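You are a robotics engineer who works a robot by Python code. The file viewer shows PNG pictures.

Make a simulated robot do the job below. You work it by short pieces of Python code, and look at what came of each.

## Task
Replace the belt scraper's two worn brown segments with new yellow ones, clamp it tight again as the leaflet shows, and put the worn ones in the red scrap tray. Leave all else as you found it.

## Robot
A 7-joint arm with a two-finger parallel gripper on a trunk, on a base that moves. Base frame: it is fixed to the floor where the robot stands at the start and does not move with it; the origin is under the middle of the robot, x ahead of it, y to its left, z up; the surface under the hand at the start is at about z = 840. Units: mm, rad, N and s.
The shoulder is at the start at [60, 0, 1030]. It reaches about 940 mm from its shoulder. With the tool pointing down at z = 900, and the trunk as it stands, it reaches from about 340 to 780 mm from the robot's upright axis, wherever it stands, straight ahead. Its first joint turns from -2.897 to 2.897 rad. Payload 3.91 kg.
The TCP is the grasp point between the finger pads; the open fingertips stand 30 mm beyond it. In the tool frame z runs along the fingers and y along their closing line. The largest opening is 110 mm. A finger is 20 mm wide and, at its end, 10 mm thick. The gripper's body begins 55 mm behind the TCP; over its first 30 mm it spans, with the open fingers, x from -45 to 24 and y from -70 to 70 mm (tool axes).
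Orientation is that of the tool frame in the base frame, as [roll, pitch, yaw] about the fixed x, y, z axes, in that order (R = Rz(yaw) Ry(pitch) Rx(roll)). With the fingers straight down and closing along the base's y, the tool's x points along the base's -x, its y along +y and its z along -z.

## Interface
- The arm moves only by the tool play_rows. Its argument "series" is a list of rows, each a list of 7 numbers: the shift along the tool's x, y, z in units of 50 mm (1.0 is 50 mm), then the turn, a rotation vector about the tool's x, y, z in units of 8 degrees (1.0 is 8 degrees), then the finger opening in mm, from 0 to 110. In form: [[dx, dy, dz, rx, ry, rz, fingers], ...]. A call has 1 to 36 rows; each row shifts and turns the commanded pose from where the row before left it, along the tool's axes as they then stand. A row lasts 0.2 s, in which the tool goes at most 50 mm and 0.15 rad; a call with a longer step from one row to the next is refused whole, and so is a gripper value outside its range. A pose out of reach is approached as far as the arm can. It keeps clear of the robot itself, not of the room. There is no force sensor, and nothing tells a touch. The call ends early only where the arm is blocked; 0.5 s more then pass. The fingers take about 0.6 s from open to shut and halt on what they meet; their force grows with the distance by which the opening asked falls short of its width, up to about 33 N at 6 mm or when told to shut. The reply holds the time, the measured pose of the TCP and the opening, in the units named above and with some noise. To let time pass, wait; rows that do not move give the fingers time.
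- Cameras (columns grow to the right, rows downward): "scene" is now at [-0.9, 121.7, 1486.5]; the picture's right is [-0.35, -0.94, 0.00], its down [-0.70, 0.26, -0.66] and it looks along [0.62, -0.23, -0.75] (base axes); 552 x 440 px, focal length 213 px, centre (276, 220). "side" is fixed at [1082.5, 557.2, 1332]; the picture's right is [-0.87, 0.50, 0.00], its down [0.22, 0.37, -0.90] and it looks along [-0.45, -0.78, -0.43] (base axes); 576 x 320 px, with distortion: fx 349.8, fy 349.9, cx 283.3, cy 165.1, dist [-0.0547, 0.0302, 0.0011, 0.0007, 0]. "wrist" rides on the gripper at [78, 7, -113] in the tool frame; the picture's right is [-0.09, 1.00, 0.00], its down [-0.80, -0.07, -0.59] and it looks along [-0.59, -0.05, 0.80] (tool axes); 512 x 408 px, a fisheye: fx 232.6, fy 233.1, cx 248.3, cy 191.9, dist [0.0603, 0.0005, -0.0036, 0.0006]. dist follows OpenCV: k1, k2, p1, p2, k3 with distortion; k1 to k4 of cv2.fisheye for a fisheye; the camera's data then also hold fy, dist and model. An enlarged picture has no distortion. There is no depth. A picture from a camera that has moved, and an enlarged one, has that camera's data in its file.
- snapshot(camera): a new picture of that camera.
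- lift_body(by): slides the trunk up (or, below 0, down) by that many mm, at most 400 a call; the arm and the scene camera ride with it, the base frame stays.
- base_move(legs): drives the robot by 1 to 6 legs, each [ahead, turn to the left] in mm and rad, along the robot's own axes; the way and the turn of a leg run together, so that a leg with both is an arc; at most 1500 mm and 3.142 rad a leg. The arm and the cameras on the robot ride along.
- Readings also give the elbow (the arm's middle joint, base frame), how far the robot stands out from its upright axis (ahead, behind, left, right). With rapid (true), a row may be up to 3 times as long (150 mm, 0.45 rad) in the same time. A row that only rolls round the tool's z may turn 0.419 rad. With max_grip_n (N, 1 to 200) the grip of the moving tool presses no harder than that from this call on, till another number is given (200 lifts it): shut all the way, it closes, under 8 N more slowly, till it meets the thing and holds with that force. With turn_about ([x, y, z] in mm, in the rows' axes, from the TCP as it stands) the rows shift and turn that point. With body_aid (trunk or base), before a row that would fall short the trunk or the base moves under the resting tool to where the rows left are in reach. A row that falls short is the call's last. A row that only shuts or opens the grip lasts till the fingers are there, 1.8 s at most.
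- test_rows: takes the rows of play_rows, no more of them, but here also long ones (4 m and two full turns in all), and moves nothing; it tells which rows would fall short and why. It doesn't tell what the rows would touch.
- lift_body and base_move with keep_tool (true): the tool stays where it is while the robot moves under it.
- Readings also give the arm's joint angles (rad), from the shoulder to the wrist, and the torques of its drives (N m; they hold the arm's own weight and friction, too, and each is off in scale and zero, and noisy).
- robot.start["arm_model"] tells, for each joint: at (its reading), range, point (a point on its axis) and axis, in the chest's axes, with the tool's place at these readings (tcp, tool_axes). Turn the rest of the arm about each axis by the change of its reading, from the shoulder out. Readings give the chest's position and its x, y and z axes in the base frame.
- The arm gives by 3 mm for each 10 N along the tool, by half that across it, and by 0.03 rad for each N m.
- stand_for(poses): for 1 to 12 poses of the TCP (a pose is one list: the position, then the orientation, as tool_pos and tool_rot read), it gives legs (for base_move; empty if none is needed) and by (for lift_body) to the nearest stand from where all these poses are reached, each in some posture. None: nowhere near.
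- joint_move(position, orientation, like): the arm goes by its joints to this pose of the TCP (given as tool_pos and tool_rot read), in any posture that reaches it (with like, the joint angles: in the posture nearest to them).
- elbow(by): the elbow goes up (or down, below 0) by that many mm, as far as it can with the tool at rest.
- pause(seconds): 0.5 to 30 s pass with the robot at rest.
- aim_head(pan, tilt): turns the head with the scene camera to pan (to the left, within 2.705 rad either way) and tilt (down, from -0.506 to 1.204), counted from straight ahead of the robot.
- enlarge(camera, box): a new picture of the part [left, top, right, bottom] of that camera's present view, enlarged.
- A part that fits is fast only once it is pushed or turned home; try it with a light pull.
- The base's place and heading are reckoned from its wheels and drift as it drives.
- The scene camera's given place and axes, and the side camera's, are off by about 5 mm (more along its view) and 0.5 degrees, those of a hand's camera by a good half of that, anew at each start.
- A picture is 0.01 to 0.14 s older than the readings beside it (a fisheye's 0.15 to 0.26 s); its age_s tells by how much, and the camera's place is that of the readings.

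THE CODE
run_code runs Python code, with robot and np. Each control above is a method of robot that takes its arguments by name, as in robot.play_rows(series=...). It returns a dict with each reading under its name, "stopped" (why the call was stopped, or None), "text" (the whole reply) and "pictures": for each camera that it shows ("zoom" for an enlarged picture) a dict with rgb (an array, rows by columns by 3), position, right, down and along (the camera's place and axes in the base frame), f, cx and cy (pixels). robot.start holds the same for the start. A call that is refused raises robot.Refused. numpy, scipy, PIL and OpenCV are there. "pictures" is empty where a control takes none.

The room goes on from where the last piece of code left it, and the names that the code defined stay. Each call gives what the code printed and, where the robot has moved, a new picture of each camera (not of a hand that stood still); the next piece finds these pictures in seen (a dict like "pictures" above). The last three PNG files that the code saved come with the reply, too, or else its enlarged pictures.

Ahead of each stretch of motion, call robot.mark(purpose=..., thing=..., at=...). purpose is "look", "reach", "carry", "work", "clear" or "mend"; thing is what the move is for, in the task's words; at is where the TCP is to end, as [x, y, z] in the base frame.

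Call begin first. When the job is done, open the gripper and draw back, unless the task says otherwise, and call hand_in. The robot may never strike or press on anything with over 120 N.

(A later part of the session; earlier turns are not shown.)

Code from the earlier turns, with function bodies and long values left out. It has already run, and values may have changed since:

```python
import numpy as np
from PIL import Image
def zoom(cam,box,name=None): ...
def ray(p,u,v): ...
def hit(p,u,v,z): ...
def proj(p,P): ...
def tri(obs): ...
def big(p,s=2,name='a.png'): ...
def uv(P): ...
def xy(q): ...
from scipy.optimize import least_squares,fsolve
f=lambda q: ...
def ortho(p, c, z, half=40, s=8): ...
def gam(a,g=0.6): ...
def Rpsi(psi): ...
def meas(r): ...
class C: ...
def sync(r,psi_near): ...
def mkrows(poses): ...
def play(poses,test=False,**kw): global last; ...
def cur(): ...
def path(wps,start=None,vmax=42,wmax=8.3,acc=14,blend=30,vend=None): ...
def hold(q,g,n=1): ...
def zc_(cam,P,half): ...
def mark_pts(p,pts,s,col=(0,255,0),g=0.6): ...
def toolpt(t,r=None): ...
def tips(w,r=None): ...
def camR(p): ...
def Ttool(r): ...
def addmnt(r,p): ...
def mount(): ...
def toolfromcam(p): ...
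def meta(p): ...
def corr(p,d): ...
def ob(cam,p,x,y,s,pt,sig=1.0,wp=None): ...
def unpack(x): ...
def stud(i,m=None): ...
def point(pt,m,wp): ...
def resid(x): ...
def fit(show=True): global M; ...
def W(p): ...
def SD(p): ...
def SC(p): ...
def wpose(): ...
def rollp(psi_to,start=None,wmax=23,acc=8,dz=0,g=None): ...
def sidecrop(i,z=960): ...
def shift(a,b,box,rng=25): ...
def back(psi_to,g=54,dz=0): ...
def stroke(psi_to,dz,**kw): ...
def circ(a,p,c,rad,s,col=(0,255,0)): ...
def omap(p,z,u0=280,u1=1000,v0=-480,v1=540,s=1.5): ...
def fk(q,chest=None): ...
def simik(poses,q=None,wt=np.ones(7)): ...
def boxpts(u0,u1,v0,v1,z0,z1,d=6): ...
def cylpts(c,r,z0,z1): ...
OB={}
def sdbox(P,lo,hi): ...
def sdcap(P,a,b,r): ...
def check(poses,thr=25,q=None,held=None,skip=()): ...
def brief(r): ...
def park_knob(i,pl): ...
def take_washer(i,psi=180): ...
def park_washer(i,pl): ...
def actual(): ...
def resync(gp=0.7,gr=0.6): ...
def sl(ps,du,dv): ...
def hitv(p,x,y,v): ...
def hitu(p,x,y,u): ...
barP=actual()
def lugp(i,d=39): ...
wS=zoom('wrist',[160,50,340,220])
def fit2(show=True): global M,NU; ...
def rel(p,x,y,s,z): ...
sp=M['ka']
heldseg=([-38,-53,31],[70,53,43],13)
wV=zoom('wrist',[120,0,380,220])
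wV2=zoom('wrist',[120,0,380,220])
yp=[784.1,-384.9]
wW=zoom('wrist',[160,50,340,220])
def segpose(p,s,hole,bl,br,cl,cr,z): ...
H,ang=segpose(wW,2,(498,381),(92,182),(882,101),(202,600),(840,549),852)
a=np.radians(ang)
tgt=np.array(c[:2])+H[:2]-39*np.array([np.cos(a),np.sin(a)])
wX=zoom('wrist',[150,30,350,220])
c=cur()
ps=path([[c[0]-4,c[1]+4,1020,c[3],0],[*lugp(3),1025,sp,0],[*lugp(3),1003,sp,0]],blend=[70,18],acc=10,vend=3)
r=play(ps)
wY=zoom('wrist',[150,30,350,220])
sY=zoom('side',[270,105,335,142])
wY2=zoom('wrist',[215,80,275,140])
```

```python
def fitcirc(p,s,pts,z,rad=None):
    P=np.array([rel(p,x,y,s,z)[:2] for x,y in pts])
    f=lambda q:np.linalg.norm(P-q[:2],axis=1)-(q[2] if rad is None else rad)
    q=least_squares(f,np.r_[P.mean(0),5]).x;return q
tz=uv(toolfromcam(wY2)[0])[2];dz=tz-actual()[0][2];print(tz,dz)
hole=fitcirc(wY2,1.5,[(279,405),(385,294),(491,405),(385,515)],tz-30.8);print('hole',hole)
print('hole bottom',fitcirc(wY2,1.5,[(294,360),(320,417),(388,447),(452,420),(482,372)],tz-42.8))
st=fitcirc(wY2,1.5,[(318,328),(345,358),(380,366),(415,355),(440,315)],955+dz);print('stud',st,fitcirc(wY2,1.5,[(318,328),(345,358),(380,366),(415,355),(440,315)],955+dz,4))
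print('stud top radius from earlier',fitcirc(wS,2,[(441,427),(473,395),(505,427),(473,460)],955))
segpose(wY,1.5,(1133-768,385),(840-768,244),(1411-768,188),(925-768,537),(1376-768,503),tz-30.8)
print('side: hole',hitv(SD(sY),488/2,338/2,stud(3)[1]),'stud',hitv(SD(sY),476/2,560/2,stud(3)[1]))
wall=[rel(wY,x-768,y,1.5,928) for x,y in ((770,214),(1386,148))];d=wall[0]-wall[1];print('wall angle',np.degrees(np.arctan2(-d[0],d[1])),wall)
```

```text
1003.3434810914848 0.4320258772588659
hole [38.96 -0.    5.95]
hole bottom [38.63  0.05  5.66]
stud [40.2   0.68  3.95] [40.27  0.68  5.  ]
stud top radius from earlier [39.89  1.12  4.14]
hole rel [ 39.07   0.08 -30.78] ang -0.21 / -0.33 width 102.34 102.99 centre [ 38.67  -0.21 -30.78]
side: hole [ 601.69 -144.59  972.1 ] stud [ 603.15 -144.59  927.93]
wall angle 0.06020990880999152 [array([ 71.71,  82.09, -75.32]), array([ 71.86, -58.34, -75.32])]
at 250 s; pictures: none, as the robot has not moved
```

```python
c=cur();t=[c[0]+1.4,c[1]+0.6]
r=play([[*t,1001.5,c[3]+.1,0],[*t,999,c[3]+.1,0],[*t,996,c[3]+.1,0],[*t,993,c[3]+.1,0]]);wpose()
wZ=zoom('wrist',[215,80,275,140]);print('hole shift',shift(wY2,wZ,(175,300,340,360),20))
Image.fromarray(mark_pts(W(wZ),[],1.5,g=.5)).save('a.png')
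```

```text
t 251.2 meas [ 564.11 -143.96  993.5 ] psi -0.06 err [-1.52 -0.18  0.5 ] tilt [0.   0.21] w 13.4 stop None
   q [0.208, 0.454, -0.347, 2.241, 0.323, 0.496, 2.334] tq [0.38, -19.25, -1.3, -3.54, 0.17, -0.12, 0.04] elbow [ 420.24   -7.42 1490.7 ] chest z 1164.3
   campose [ 564.6  -142.78  993.47] psi -0.13 err [-1.03  1.    0.47] tilt [-0.04  0.2 ] cam [ 642.26 -149.96 1106.5 ]
hole shift [ 0.33 -0.47  0.98]
at 251 s; pictures: scene, wrist, side, a.png
```

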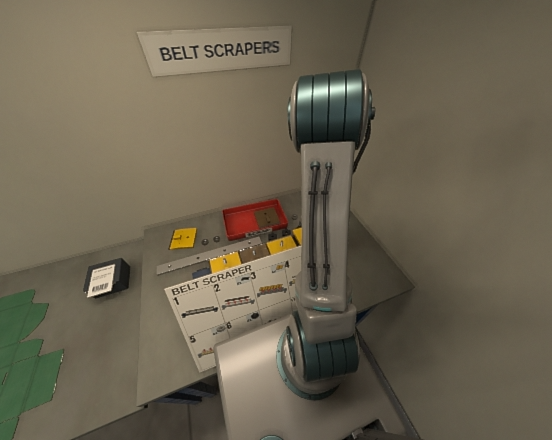

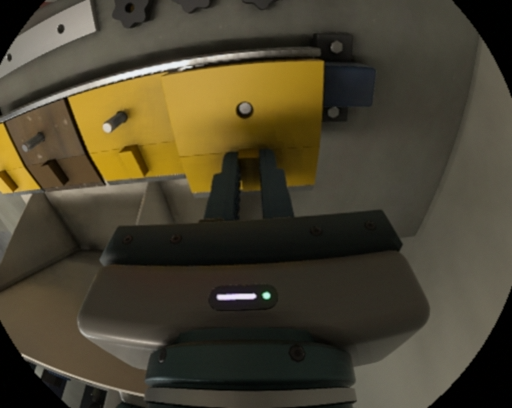

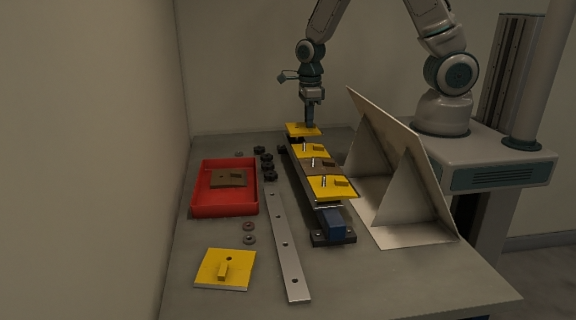

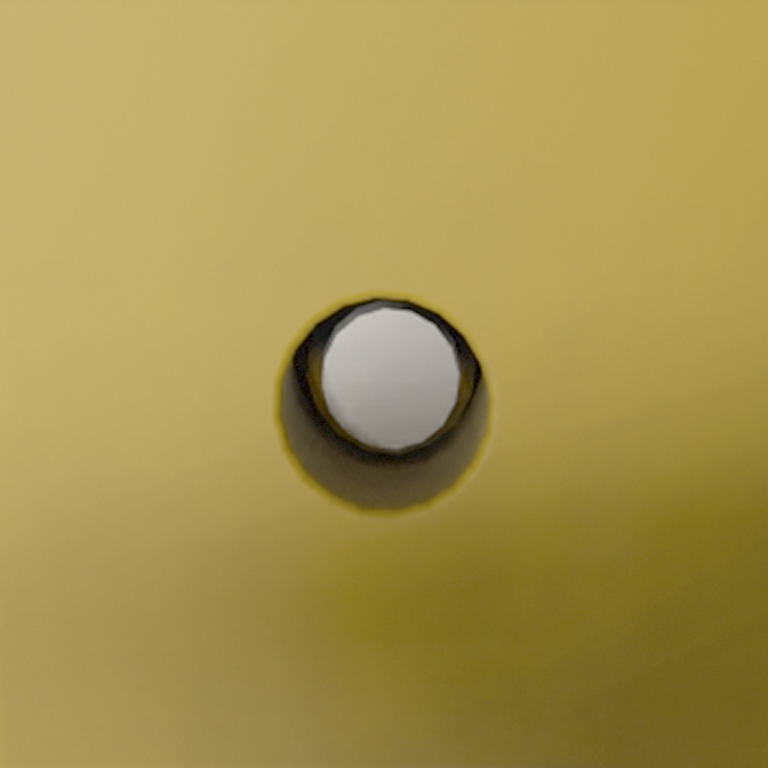

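```python
c=cur()
r=play(path([[c[0],c[1]-0.2,959.3,c[3],0]],vmax=10,acc=5,vend=2))
wa=zoom('wrist',[150,30,350,220])
robot.mark(purpose='clear',thing='new segment 4',at=list(xy([c[0],c[1],960])))
r=play(hold(cur(),30));wb=zoom('wrist',[150,30,350,220])
Image.fromarray(np.hstack([mark_pts(W(w_),[],1.5) for w_ in (wa,wb)])).save('a.png')
OB['lug3']=boxpts(543,577,stud(3)[1]-7,stud(3)[1]+7,929,942,5)
resync(0.6,0.5);c=cur()
robot.mark(purpose='reach',thing='worn brown segment 2, by its lug',at=list(xy([*lugp(1),960])))
ps=path([[c[0],c[1],1005,c[3],30],[*lugp(1),1005,sp,30],[*lugp(1),983,sp,30]],blend=[25,18],acc=12,vend=4)
check(ps,thr=30);play(ps,test=True);r=play(ps);wpose()
wc=zoom('wrist',[160,50,340,220]);Image.fromarray(mark_pts(W(wc),[[*stud(1),955]],2)).save('b.png')
```

```text
t 252.7 meas [ 564.88 -143.46  960.5 ] psi -0.06 err [-0.75  0.52  1.2 ] tilt [0.11 0.03] w 13.4 stop None
   q [0.257, 0.532, -0.293, 2.246, 0.382, 0.41, 2.278] tq [-0.29, -19.92, -1.54, -3.02, 0.23, -0.21, 0.0] elbow [ 440.44  -26.02 1471.8 ] chest z 1164.3
t 253.3 meas [ 564.92 -144.41  960.1 ] psi -0.06 err [-0.72 -0.42  0.8 ] tilt [ 0.11 -0.03] w 30.8 stop None
   q [0.257, 0.532, -0.291, 2.246, 0.384, 0.407, 2.276] tq [-0.16, -18.48, -1.96, -2.6, -0.01, 0.06, 0.07] elbow [ 439.89  -23.98 1472.2 ] chest z 1164.3
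   resync dp [-0.83 -1.29  1.04] drot [-0.09 -0.15  0.15]
rows 11 close: fing-scraper 6@0, fing-lug3 8@0, fing-lug1 13@10, fing-stud3 26@0, fing-stud1 27@10
  q end [-0.38  0.41 -0.32  2.39  0.33  0.38  2.93] limit margin [2.46 1.54 2.19 0.17 2.49 1.5  0.05] elbow end [ 402.76  100.37 1499.37]
every row is in reach
t 255.9 meas [565.54  77.37 982.8 ] psi -0.06 err [ 0.17  0.88 -0.2 ] tilt [0.   0.03] w 30.8 stop None
   q [-0.529, 0.431, -0.482, 2.391, 0.51, 0.41, 2.752] tq [0.3, -16.64, -1.31, -2.48, 0.06, -0.03, 0.01] elbow [ 400.34  122.55 1494.1 ] chest z 1164.4
   campose [565.56  77.09 982.  ] psi -0.14 err [ 0.19  0.6  -1.  ] tilt [0.02 0.19] cam [ 643.09   69.87 1095.1 ]
at 256 s; pictures: scene, wrist, side, a.png, b.png
```

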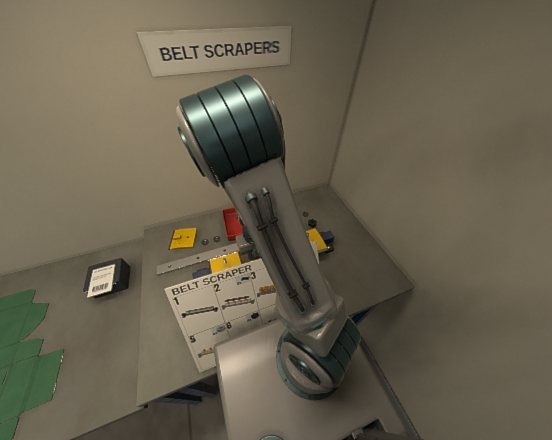

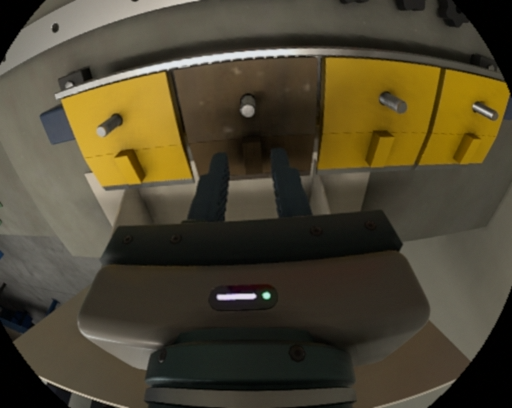

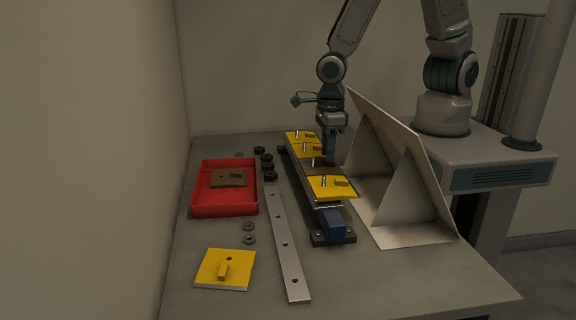

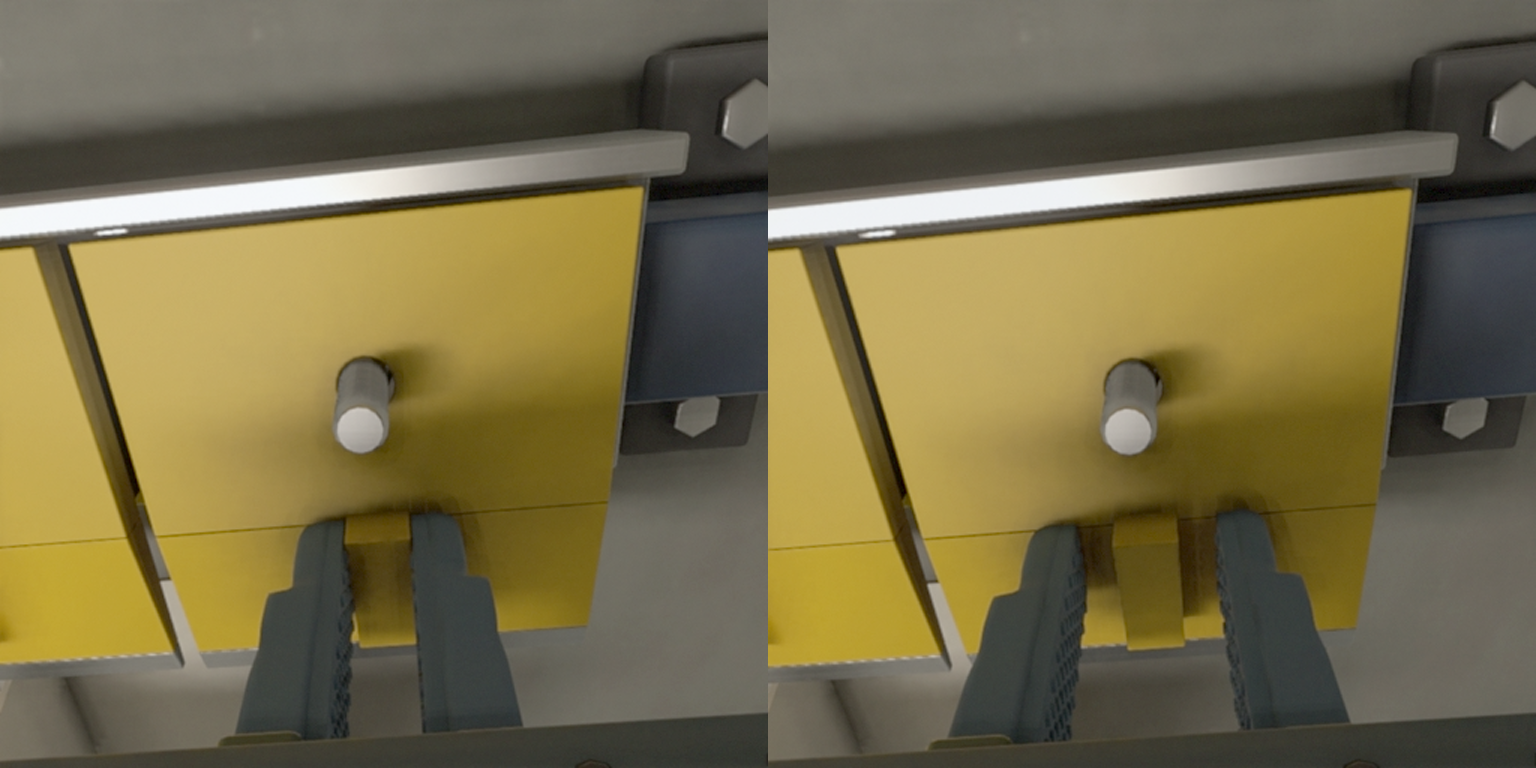

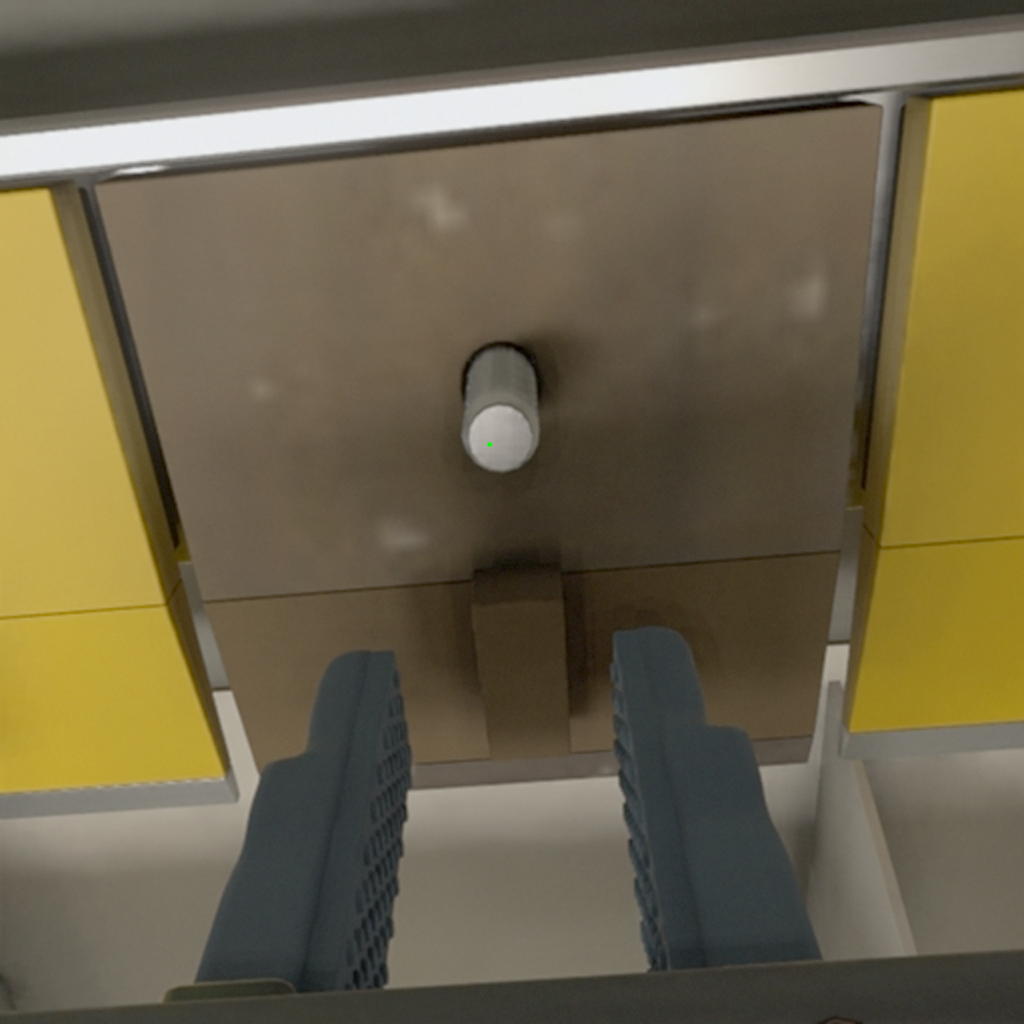

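```python
s_=rel(wc,501,438,2,955);print(s_);segpose(wc,2,(501,384),(95,185),(882,106),(204,602),(842,550),929)
ob('wrist',wc,501,438,2,('S',1,-13.9),1.8)
resync(0.8,0.6);C.p[:2]=stud(1)-s_[:2]
ps=path([[*lugp(1),959.8,sp,28]],vmax=14,acc=8,vend=3)
r=play(ps+hold(ps[-1],0));wd=zoom('wrist',[150,30,350,220])
assert 10<r['gripper_width']<15
robot.mark(purpose='carry',thing='worn segment 2 to the red scrap tray',at=list(xy([838,62,886])))
c=cur();OB.pop('lug1')
up=path([[c[0],c[1],1006,c[3],0]],vmax=14,acc=5,vend=12)
ps=path([[c[0],c[1],1020,c[3],0],[838,62,1015,80,0],[838,62,886,87,0]],start=up[-1],blend=[12,70],acc=14,vend=3)
check(up+ps,thr=40,held=heldseg,skip=['stud1','scraper']);r=play(up+ps)
robot.mark(purpose='clear',thing='worn segment 2',at=list(xy([838,62,886])))
r=play(hold(cur(),32));we=zoom('wrist',[120,0,380,220])
OB['worn2']=boxpts(786,890,24,132,843,855)
Image.fromarray(np.hstack([mark_pts(W(w_),[],1.25) for w_ in (wd,we)])).save('a.png')
resync(0.6,0.5);c=cur()
yh=np.array([837.2,317.3]);ya=254.7;yp=yh-39*np.array([np.cos(np.radians(ya)),np.sin(np.radians(ya))]);print(yp)
ps=path([[c[0],c[1],955,c[3]+10,32],[*yp,955,ya-10,32],[*yp,906,ya,30]],blend=[30,30],acc=12,vend=4)
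qs=check(ps,thr=60);play(ps,test=True)
ps2=path([[*yp,883,ya,0],[yp[0]-4,yp[1]-4,1025,ya+10,0],[*lugp(1),1030,360+sp,0],[*lugp(1),1003,360+sp,0]],start=ps[-1],blend=[1,70,18]);check(ps2,q=qs[-1],thr=60,held=heldseg)
```

```text
[ 39.43  -2.37 -27.  ]
hole rel [ 39.24  -2.18 -53.  ] ang -0.21 / -0.09 width 102.78 103.25 centre [ 39.17  -2.2  -53.  ]
   resync dp [ 0.18  0.74 -0.59] drot [ 0.1  -0.05  0.2 ]
t 257.5 meas [565.54  74.81 958.9 ] psi -0.46 err [ 0.17 -1.68 -0.9 ] tilt [ 0.17 -0.09] w 13.4 stop None
   q [-0.461, 0.487, -0.41, 2.395, 0.581, 0.347, 2.688] tq [-0.14, -17.25, -1.58, -2.15, 0.01, -0.09, 0.06] elbow [ 418.73  122.49 1483.  ] chest z 1164.3
rows 21 close: held-worn4 17@19, held-tray 19@18
  q end [-0.11  1.04 -0.13  1.37  0.17  0.74  1.54] limit margin [2.24 1.02 1.99 0.17 2.29 1.12 0.16] elbow end [ 574.11   77.26 1323.57]
t 262.0 meas [839.04  59.79 886.  ] psi 86.86 err [ 1.04 -2.21  0.  ] tilt [-0.02  0.17] w 13.4 stop None
   q [-0.15, 1.051, -0.201, 1.36, 0.257, 0.757, 1.487] tq [-0.59, -28.87, -1.58, -3.94, -0.04, 0.16, 0.16] elbow [ 575.59   88.18 1320.6 ] chest z 1164.9
t 262.5 meas [837.66  60.34 885.1 ] psi 87.32 err [-0.34 -1.66 -0.9 ] tilt [0.04 0.06] w 32.4 stop None
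   q [-0.15, 1.049, -0.199, 1.365, 0.255, 0.752, 1.478] tq [-0.04, -28.31, -1.51, -3.61, -0.02, 0.15, 0.07] elbow [ 575.59   88.18 1320.6 ] chest z 1164.8
   resync dp [-0.24 -1.51 -0.29] drot [ 0.07 -0.06  0.25]
[847.49 354.92]
rows 25 close: fing-worn2 7@0, fing-Yn 24@24, fing-tray 44@7, fing-worn4 47@0, hand-wall_b 48@21, upper-leaflet 53@24
  q end [-0.31  1.27  0.4   0.86 -0.43  1.08 -0.65] limit margin [2.55 0.79 2.17 0.83 2.43 0.89 1.53] elbow end [ 579.19  171.11 1246.  ]
every row is in reach
rows 19 close: held-Yn -5@1, held-stud1 5@18, fing-Yn 6@1, held-wash0 29@1, fing-stud1 30@18, held-stud0 31@13, held-scraper 31@18, held-bar 43@1, fing-scraper 44@18, upper-leaflet 46@1, held-lug0 46@14, hand-wall_b 48@0, hand-leaflet 48@17, held-stud2 53@18, fing-stud0 54@13, held-lug2 54@18, held-wall_b 56@0, wrist-leaflet 57@18
  q end [ 0.68  0.49  0.89  2.38 -0.76  0.57 -2.32] limit margin [2.12 0.76 1.59 0.18 2.11 0.84 0.63] elbow end [ 402.63  -60.1  1488.76]
at 263 s; pictures: scene, wrist, side, a.png
```

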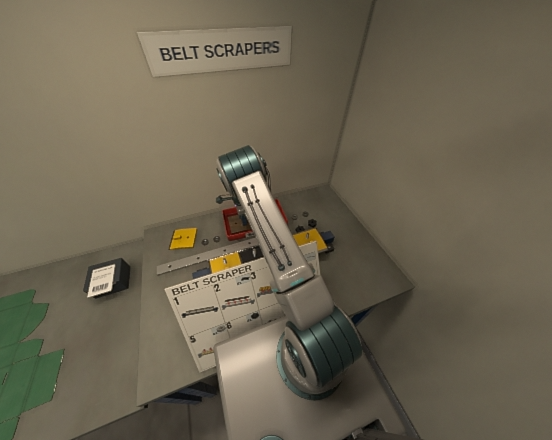

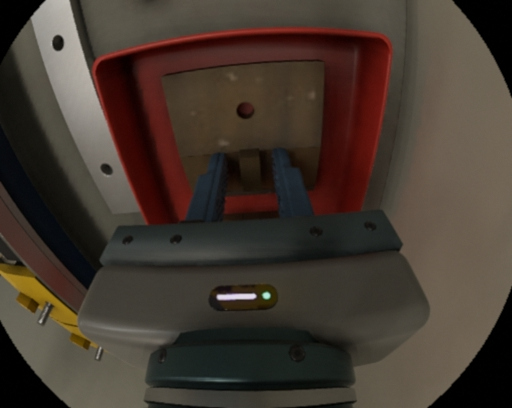

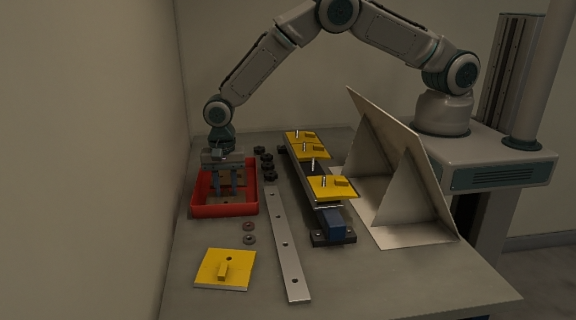

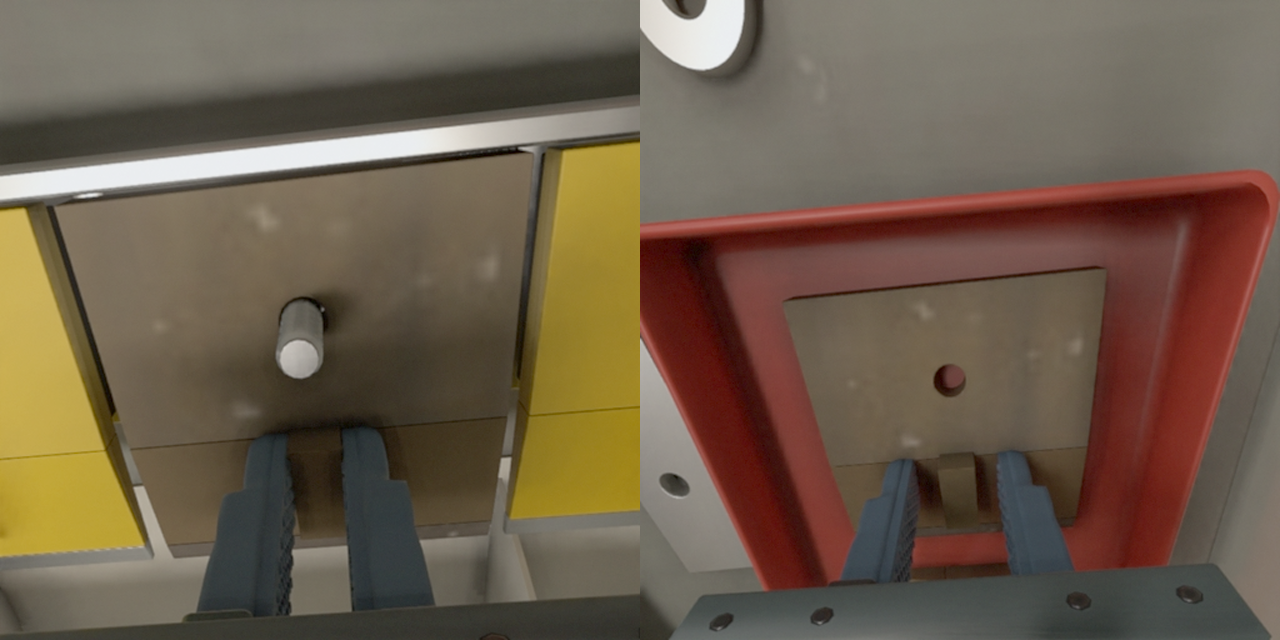

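```python
robot.mark(purpose='reach',thing='new yellow segment at the left, by its lug',at=list(xy([*yp,883])))
r=play(ps);wpose()
wf=zoom('wrist',[160,50,340,220]);Image.fromarray(mark_pts(W(wf),[[*yh,852]],2)).save('a.png')
```

```text
t 268.0 meas [849.09 355.14 905.  ] psi 254.69 err [ 1.6   0.22 -1.  ] tilt [-0.37 -0.14] w 30.5 stop None
   q [-0.323, 1.272, 0.374, 0.838, -0.401, 1.094, -0.674] tq [0.03, -34.34, 1.56, -4.75, 0.12, -0.04, 0.08] elbow [ 578.1   174.53 1242.9 ] chest z 1164.8
   campose [848.24 355.12 905.9 ] psi 254.73 err [ 0.74  0.2  -0.1 ] tilt [-0.53 -0.17] cam [ 822.4   282.37 1019.5 ]
at 268 s; pictures: scene, wrist, side, a.png
```

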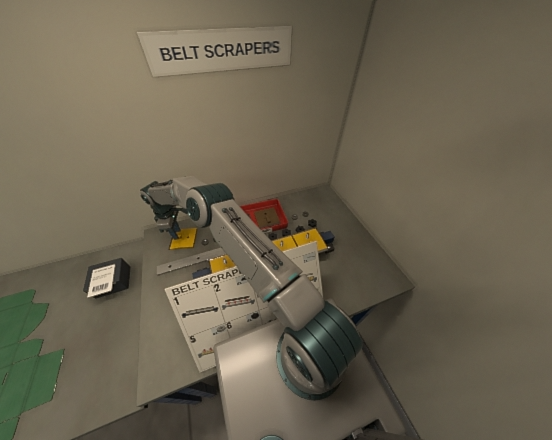

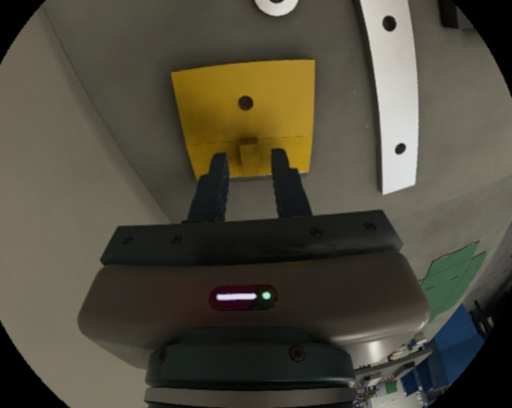

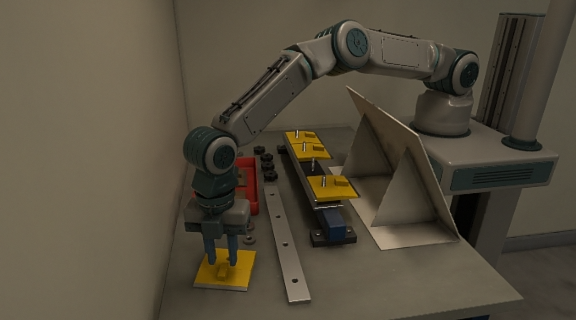

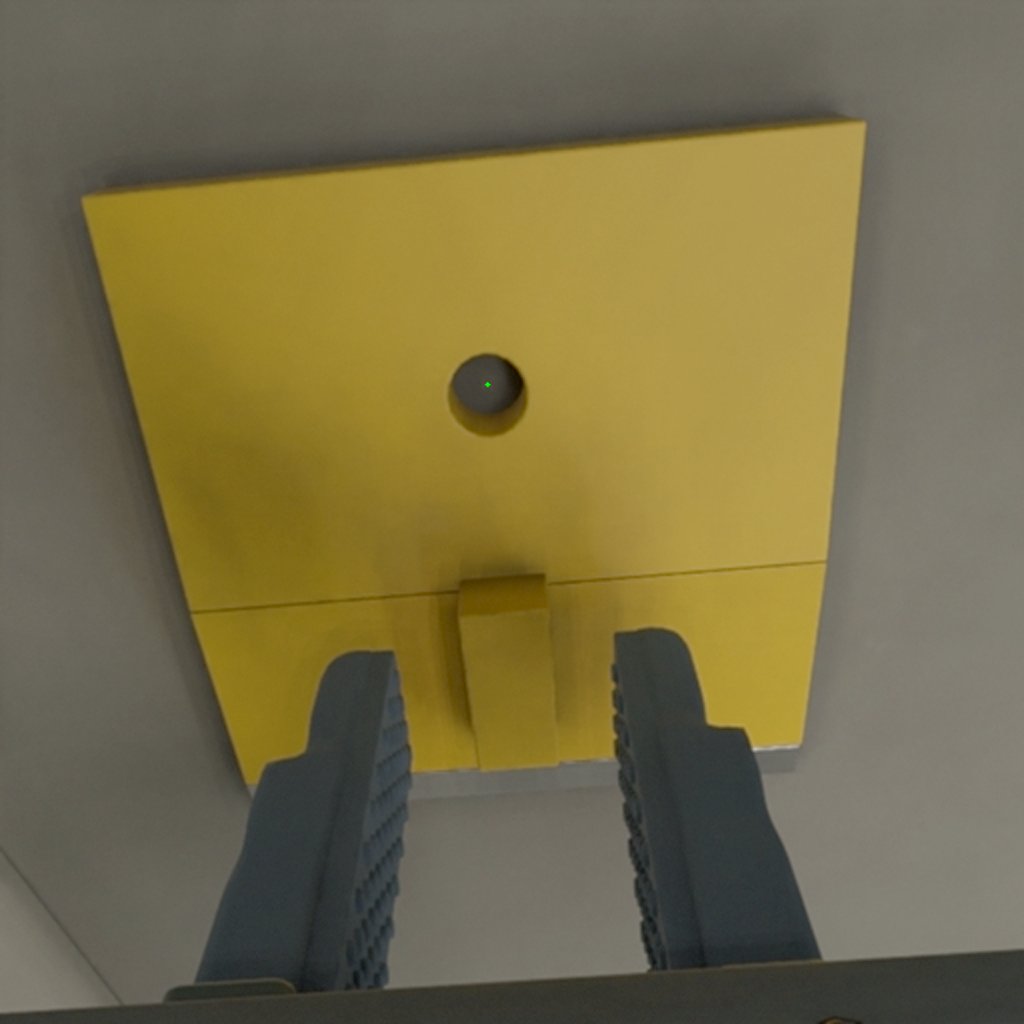

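```python
H,ang=segpose(wf,2,(488,395),(82,201),(865,122),(192,612),(827,561),852);ang+=360
resync(0.8,0.75);c=cur()
a=np.radians(ang);tgt=np.array(c[:2])+H[:2]-39*np.array([np.cos(a),np.sin(a)]);print(tgt,ang)
ps=path([[*tgt,882.8,ang,28]],vmax=14,acc=8,vend=3)
r=play(ps+hold(ps[-1],0))
wg=zoom('wrist',[150,30,350,220])
assert 10<r['gripper_width']<15
robot.mark(purpose='carry',thing='new yellow segment onto stud 2',at=list(xy([*lugp(1),960])))
c=cur();OB.pop('Yn')
ps=path([[c[0]-3,c[1]-3,1025,c[3]+4,0],[*lugp(1),1030,360+sp,0],[*lugp(1),1003,360+sp,0]],blend=[70,18],acc=10,vend=3)
check(ps,thr=45,held=heldseg);r=play(ps);wpose()
wh=zoom('wrist',[150,30,350,220]);sh_=zc_('side',[585,76,965],36);wh2=zoom('wrist',[215,80,275,140])
Image.fromarray(np.hstack([mark_pts(W(wh),[],1.5),mark_pts(W(wh2),[[*stud(1),955]],1.5,g=.5)])).save('a.png');Image.fromarray(mark_pts(SD(sh_),[],2,g=.7)).save('b.png')
```

```text
hole rel [-10.6  -36.35 -53.9 ] ang -105.51 / -105.38 width 103.83 103.99 centre [-10.54 -36.07 -53.9 ]
   resync dp [ 1.18  0.21 -0.56] drot [0.01 0.47 0.01]
[848.27 356.31] 254.48712233486518
t 269.6 meas [847.92 355.98 882.  ] psi 254.75 err [-0.35 -0.33 -0.8 ] tilt [0.09 0.21] w 13.4 stop None
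   q [-0.326, 1.304, 0.365, 0.84, -0.407, 1.052, -0.668] tq [0.12, -33.85, 1.94, -5.26, 0.13, -0.19, 0.11] elbow [ 582.15  175.41 1228.3 ] chest z 1164.8
rows 20 close: held-stud1 5@19, fing-stud1 30@19, held-wash0 31@0, held-scraper 31@19, held-stud0 31@13, held-bar 44@0, fing-scraper 44@19
  q end [ 0.66  0.48  0.87  2.39 -0.73  0.55 -2.34] limit margin [2.15 0.76 1.63 0.18 2.13 0.84 0.61] elbow end [ 401.89  -54.53 1490.96]
t 274.1 meas [ 564.75   76.65 1002.4 ] psi 359.77 err [-0.62  0.16 -0.6 ] tilt [0.29 0.03] w 13.4 stop None
   q [0.684, 0.494, 0.894, 2.391, -0.768, 0.557, -2.307] tq [-0.2, -14.58, 2.24, -3.17, -0.07, -0.1, 0.07] elbow [ 403.09  -61.45 1487.5 ] chest z 1164.4
   campose [ 563.08   77.29 1000.96] psi 359.67 err [-2.29  0.79 -2.04] tilt [0.24 0.16] cam [ 640.12   69.83 1114.4 ]
at 274 s; pictures: scene, wrist, side, a.png, b.png
```

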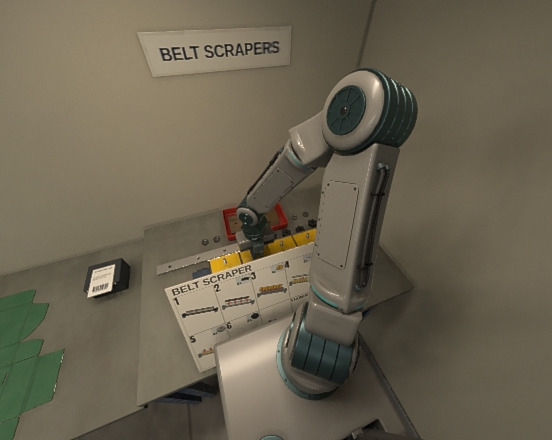

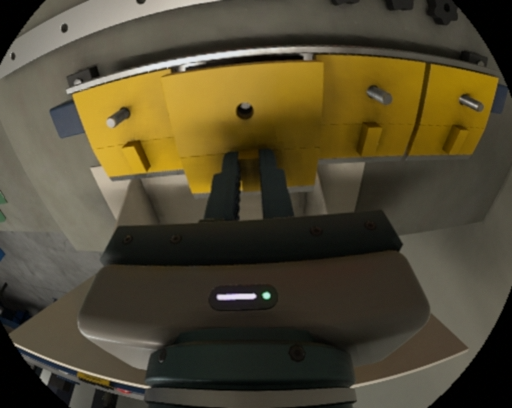

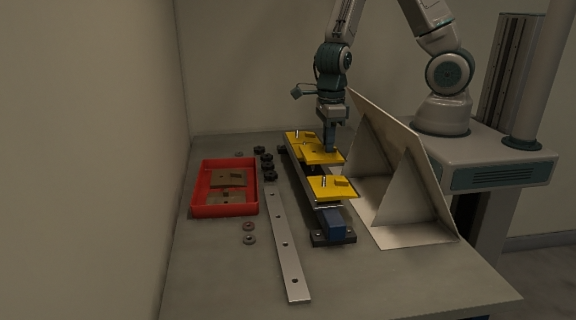

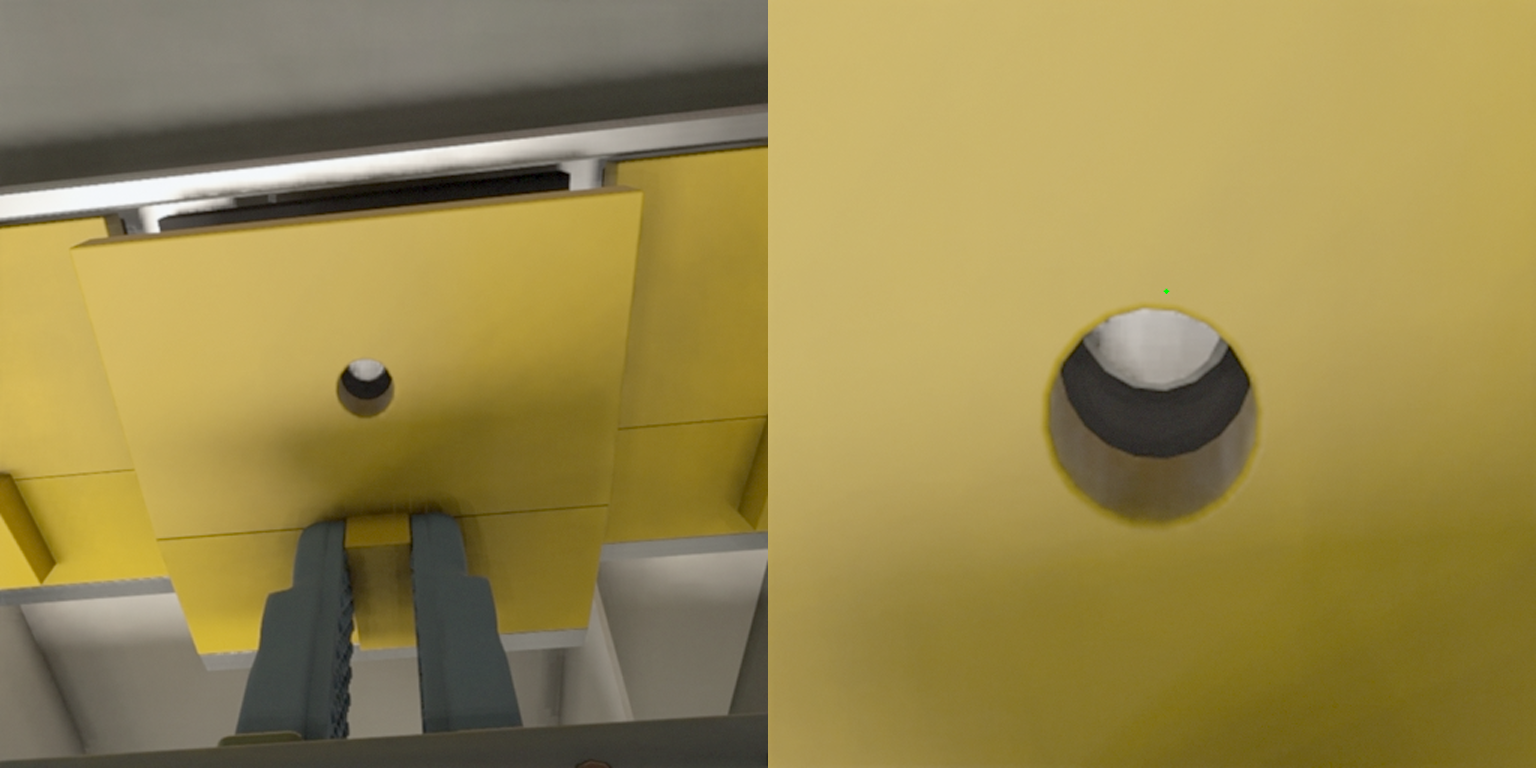

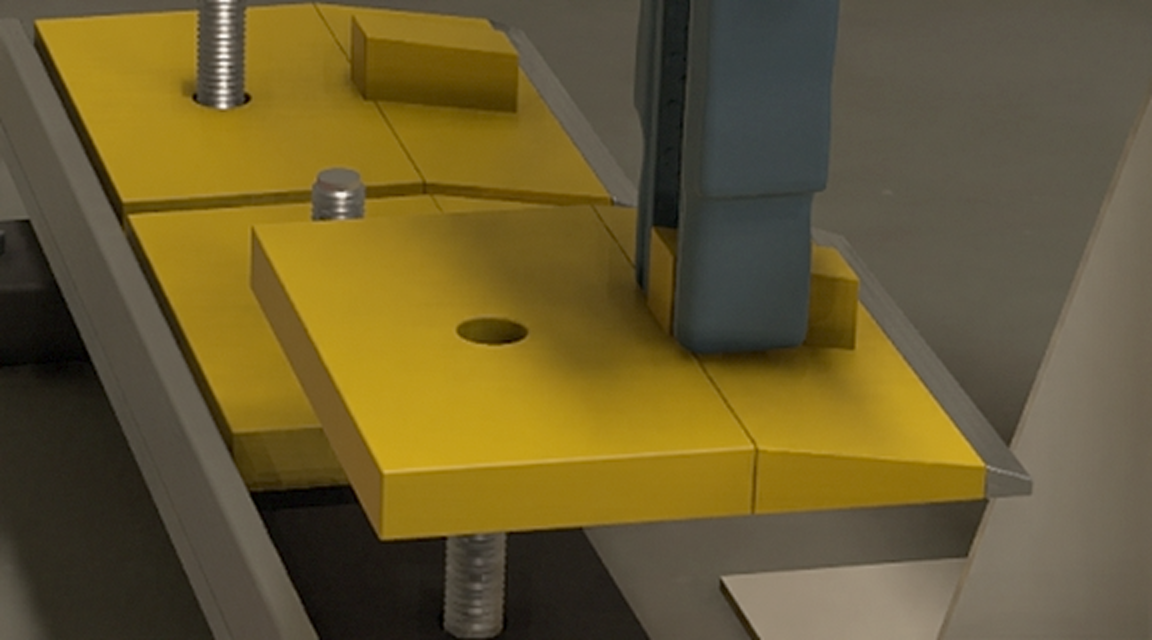

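```python
tz=uv(toolfromcam(wh2)[0])[2]
zh_=hitv(SD(sh_),492/2,331/2,stud(1)[1]);print('side: hole',zh_,'stud',hitv(SD(sh_),475/2,590/2,stud(1)[1]))
dz=tz-(zh_[2]+30.8);print(dz)
o=768
hole=fitcirc(wh2,1.5,[(1046-o,416),(1152-o,305),(1260-o,416),(1152-o,526)],tz-30.8);print('hole',hole)
st=fitcirc(wh2,1.5,[(1091-o,342),(1120-o,376),(1157-o,387),(1195-o,375),(1221-o,338)],955+dz);print('stud',st)
segpose(wh,1.5,(365,388),(72,247),(643,191),(157,540),(608,506),tz-30.8)
wall=[rel(wh,x,y,1.5,929) for x,y in ((2,227),(766,147))];d=wall[0]-wall[1];print('neighbours angle',np.degrees(np.arctan2(-d[0],d[1])))
e=st[:2]-hole[:2];print(e)
c=cur();t=[c[0]+e[0]+0.1,c[1]+e[1]]
r=play([[*t,1001.5,c[3],0],[*t,999,c[3],0],[*t,996.5,c[3],0],[*t,994,c[3],0]])
wi=zoom('wrist',[215,80,275,140]);print('hole shift',shift(wh2,wi,(175,300,340,370),20))
Image.fromarray(mark_pts(W(wi),[],1.25,g=.5)).save('a.png')
```

```text
side: hole [602.89  76.29 970.85] stud [603.92  76.29 922.99]
-0.6801912979469762
hole [38.45 -0.2   6.01]
stud [39.73 -0.18  4.18]
hole rel [ 38.57  -0.12 -30.8 ] ang -0.52 / -0.66 width 102.86 103.33 centre [ 38.19  -0.39 -30.8 ]
neighbours angle -0.3396532077149465
[1.28 0.02]
t 275.1 meas [565.55  74.49 993.8 ] psi 359.77 err [-1.2  -2.01 -0.2 ] tilt [0.29 0.03] w 13.4 stop None
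   q [0.656, 0.513, 0.86, 2.389, -0.801, 0.541, -2.279] tq [-0.12, -15.39, 2.7, -2.78, -0.03, -0.14, 0.04] elbow [ 410.2   -63.06 1482.9 ] chest z 1164.4
hole shift [0.28 0.   0.98]
at 275 s; pictures: scene, wrist, side, a.png
```

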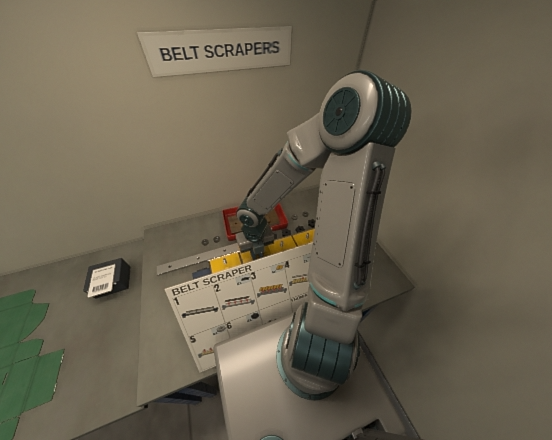

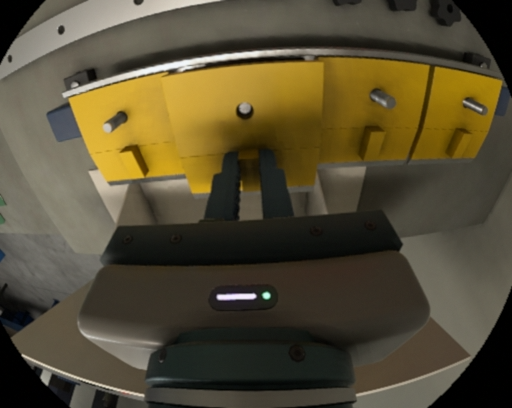

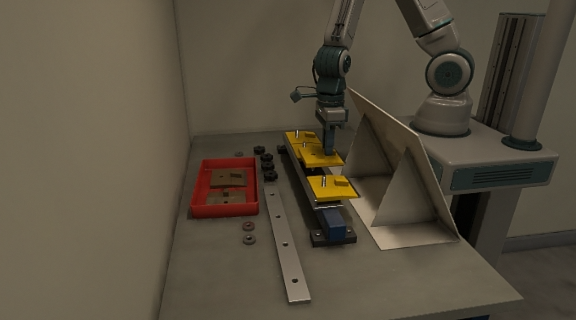

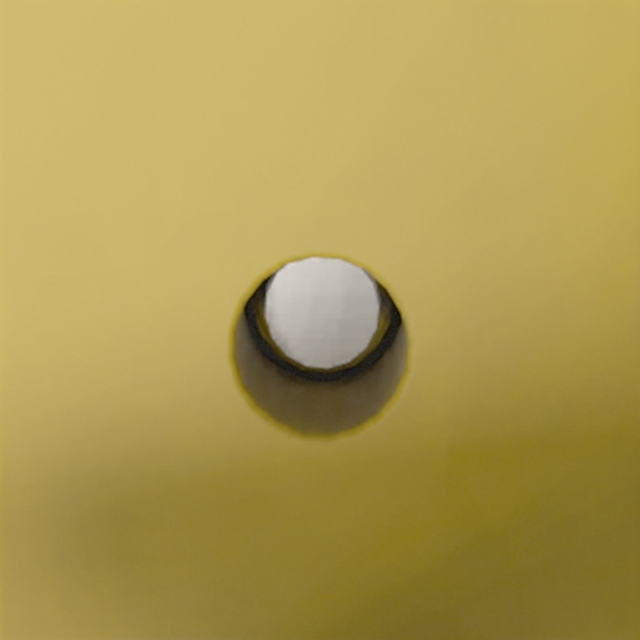

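```python
c=cur()
r=play(path([[c[0]+0.3,c[1]-0.1,959.5,c[3]+0.2,0]],vmax=10,acc=5,vend=2))
wa=zoom('wrist',[130,30,370,220])
robot.mark(purpose='clear',thing='new segment 2',at=list(xy([c[0],c[1],960])))
r=play(hold(cur(),30));wb=zoom('wrist',[130,30,370,220])
Image.fromarray(np.hstack([mark_pts(W(w_),[],1.5) for w_ in (wa,wb)])).save('a.png')
OB['lug1']=boxpts(543,577,stud(1)[1]-7,stud(1)[1]+7,929,942,5)
resync(0.7,0.6);c=cur();bp=barP[0][:2]
robot.mark(purpose='reach',thing='clamp bar, at its middle',at=list(xy([*bp,871])))
ps=path([[c[0],c[1],1015,c[3],30],[bp[0]+1,bp[1],1015,275,54],[bp[0]+.5,bp[1],895,269.5,54]],blend=[22,50],acc=12,vend=4)
check(ps,thr=35);r=play(ps);wpose()
wj=zoom('wrist',[170,30,340,220]);Image.fromarray(mark_pts(W(wj),[[bp[0]-.4,bp[1]-55,850]],2)).save('b.png')
sj=zoom('side',[275,120,365,215]);big(sj,2.5,'c.png')
```

```text
t 276.6 meas [566.22  76.13 959.5 ] psi 359.77 err [-0.83 -0.28  0.  ] tilt [0.4  0.03] w 13.4 stop None
   q [0.539, 0.579, 0.723, 2.393, -0.941, 0.464, -2.155] tq [0.04, -16.12, 2.01, -1.91, -0.03, -0.22, -0.01] elbow [ 441.26  -53.04 1465.8 ] chest z 1164.5
t 277.2 meas [566.27  76.58 959.3 ] psi 359.71 err [-0.79  0.17 -0.2 ] tilt [0.46 0.03] w 30.2 stop None
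   q [0.536, 0.578, 0.721, 2.393, -0.944, 0.463, -2.152] tq [-0.17, -16.11, 1.62, -2.28, -0.12, -0.03, 0.09] elbow [ 440.56  -52.02 1469.9 ] chest z 1164.4
   resync dp [-1.12  0.66  0.34] drot [-0.12 -0.47 -0.23]
rows 18 close: fing-scraper 6@0, fing-lug1 7@0, fing-bar 16@17, hand-scraper 23@17, fing-stud1 26@0, fing-wash0 28@17
  q end [-0.11  0.9   0.36  1.74 -0.53  0.59 -0.78] limit margin [2.17 1.16 1.64 0.18 1.95 1.22 0.68] elbow end [ 545.59   90.79 1371.97]
t 281.3 meas [716.54 234.55 893.3 ] psi 269.59 err [ 0.09 -0.54 -1.7 ] tilt [-0.21 -0.06] w 54.1 stop None
   q [-0.112, 0.906, 0.358, 1.742, -0.515, 0.592, -0.787] tq [0.11, -25.94, 2.02, -3.26, -0.04, -0.11, 0.05] elbow [ 542.76   91.48 1369.8 ] chest z 1164.4
   campose [715.34 234.32 894.08] psi 269.59 err [-1.12 -0.77 -0.92] tilt [-0.11 -0.11] cam [ 708.28  157.04 1007.4 ]
at 281 s; pictures: scene, wrist, side, a.png, b.png, c.png
```

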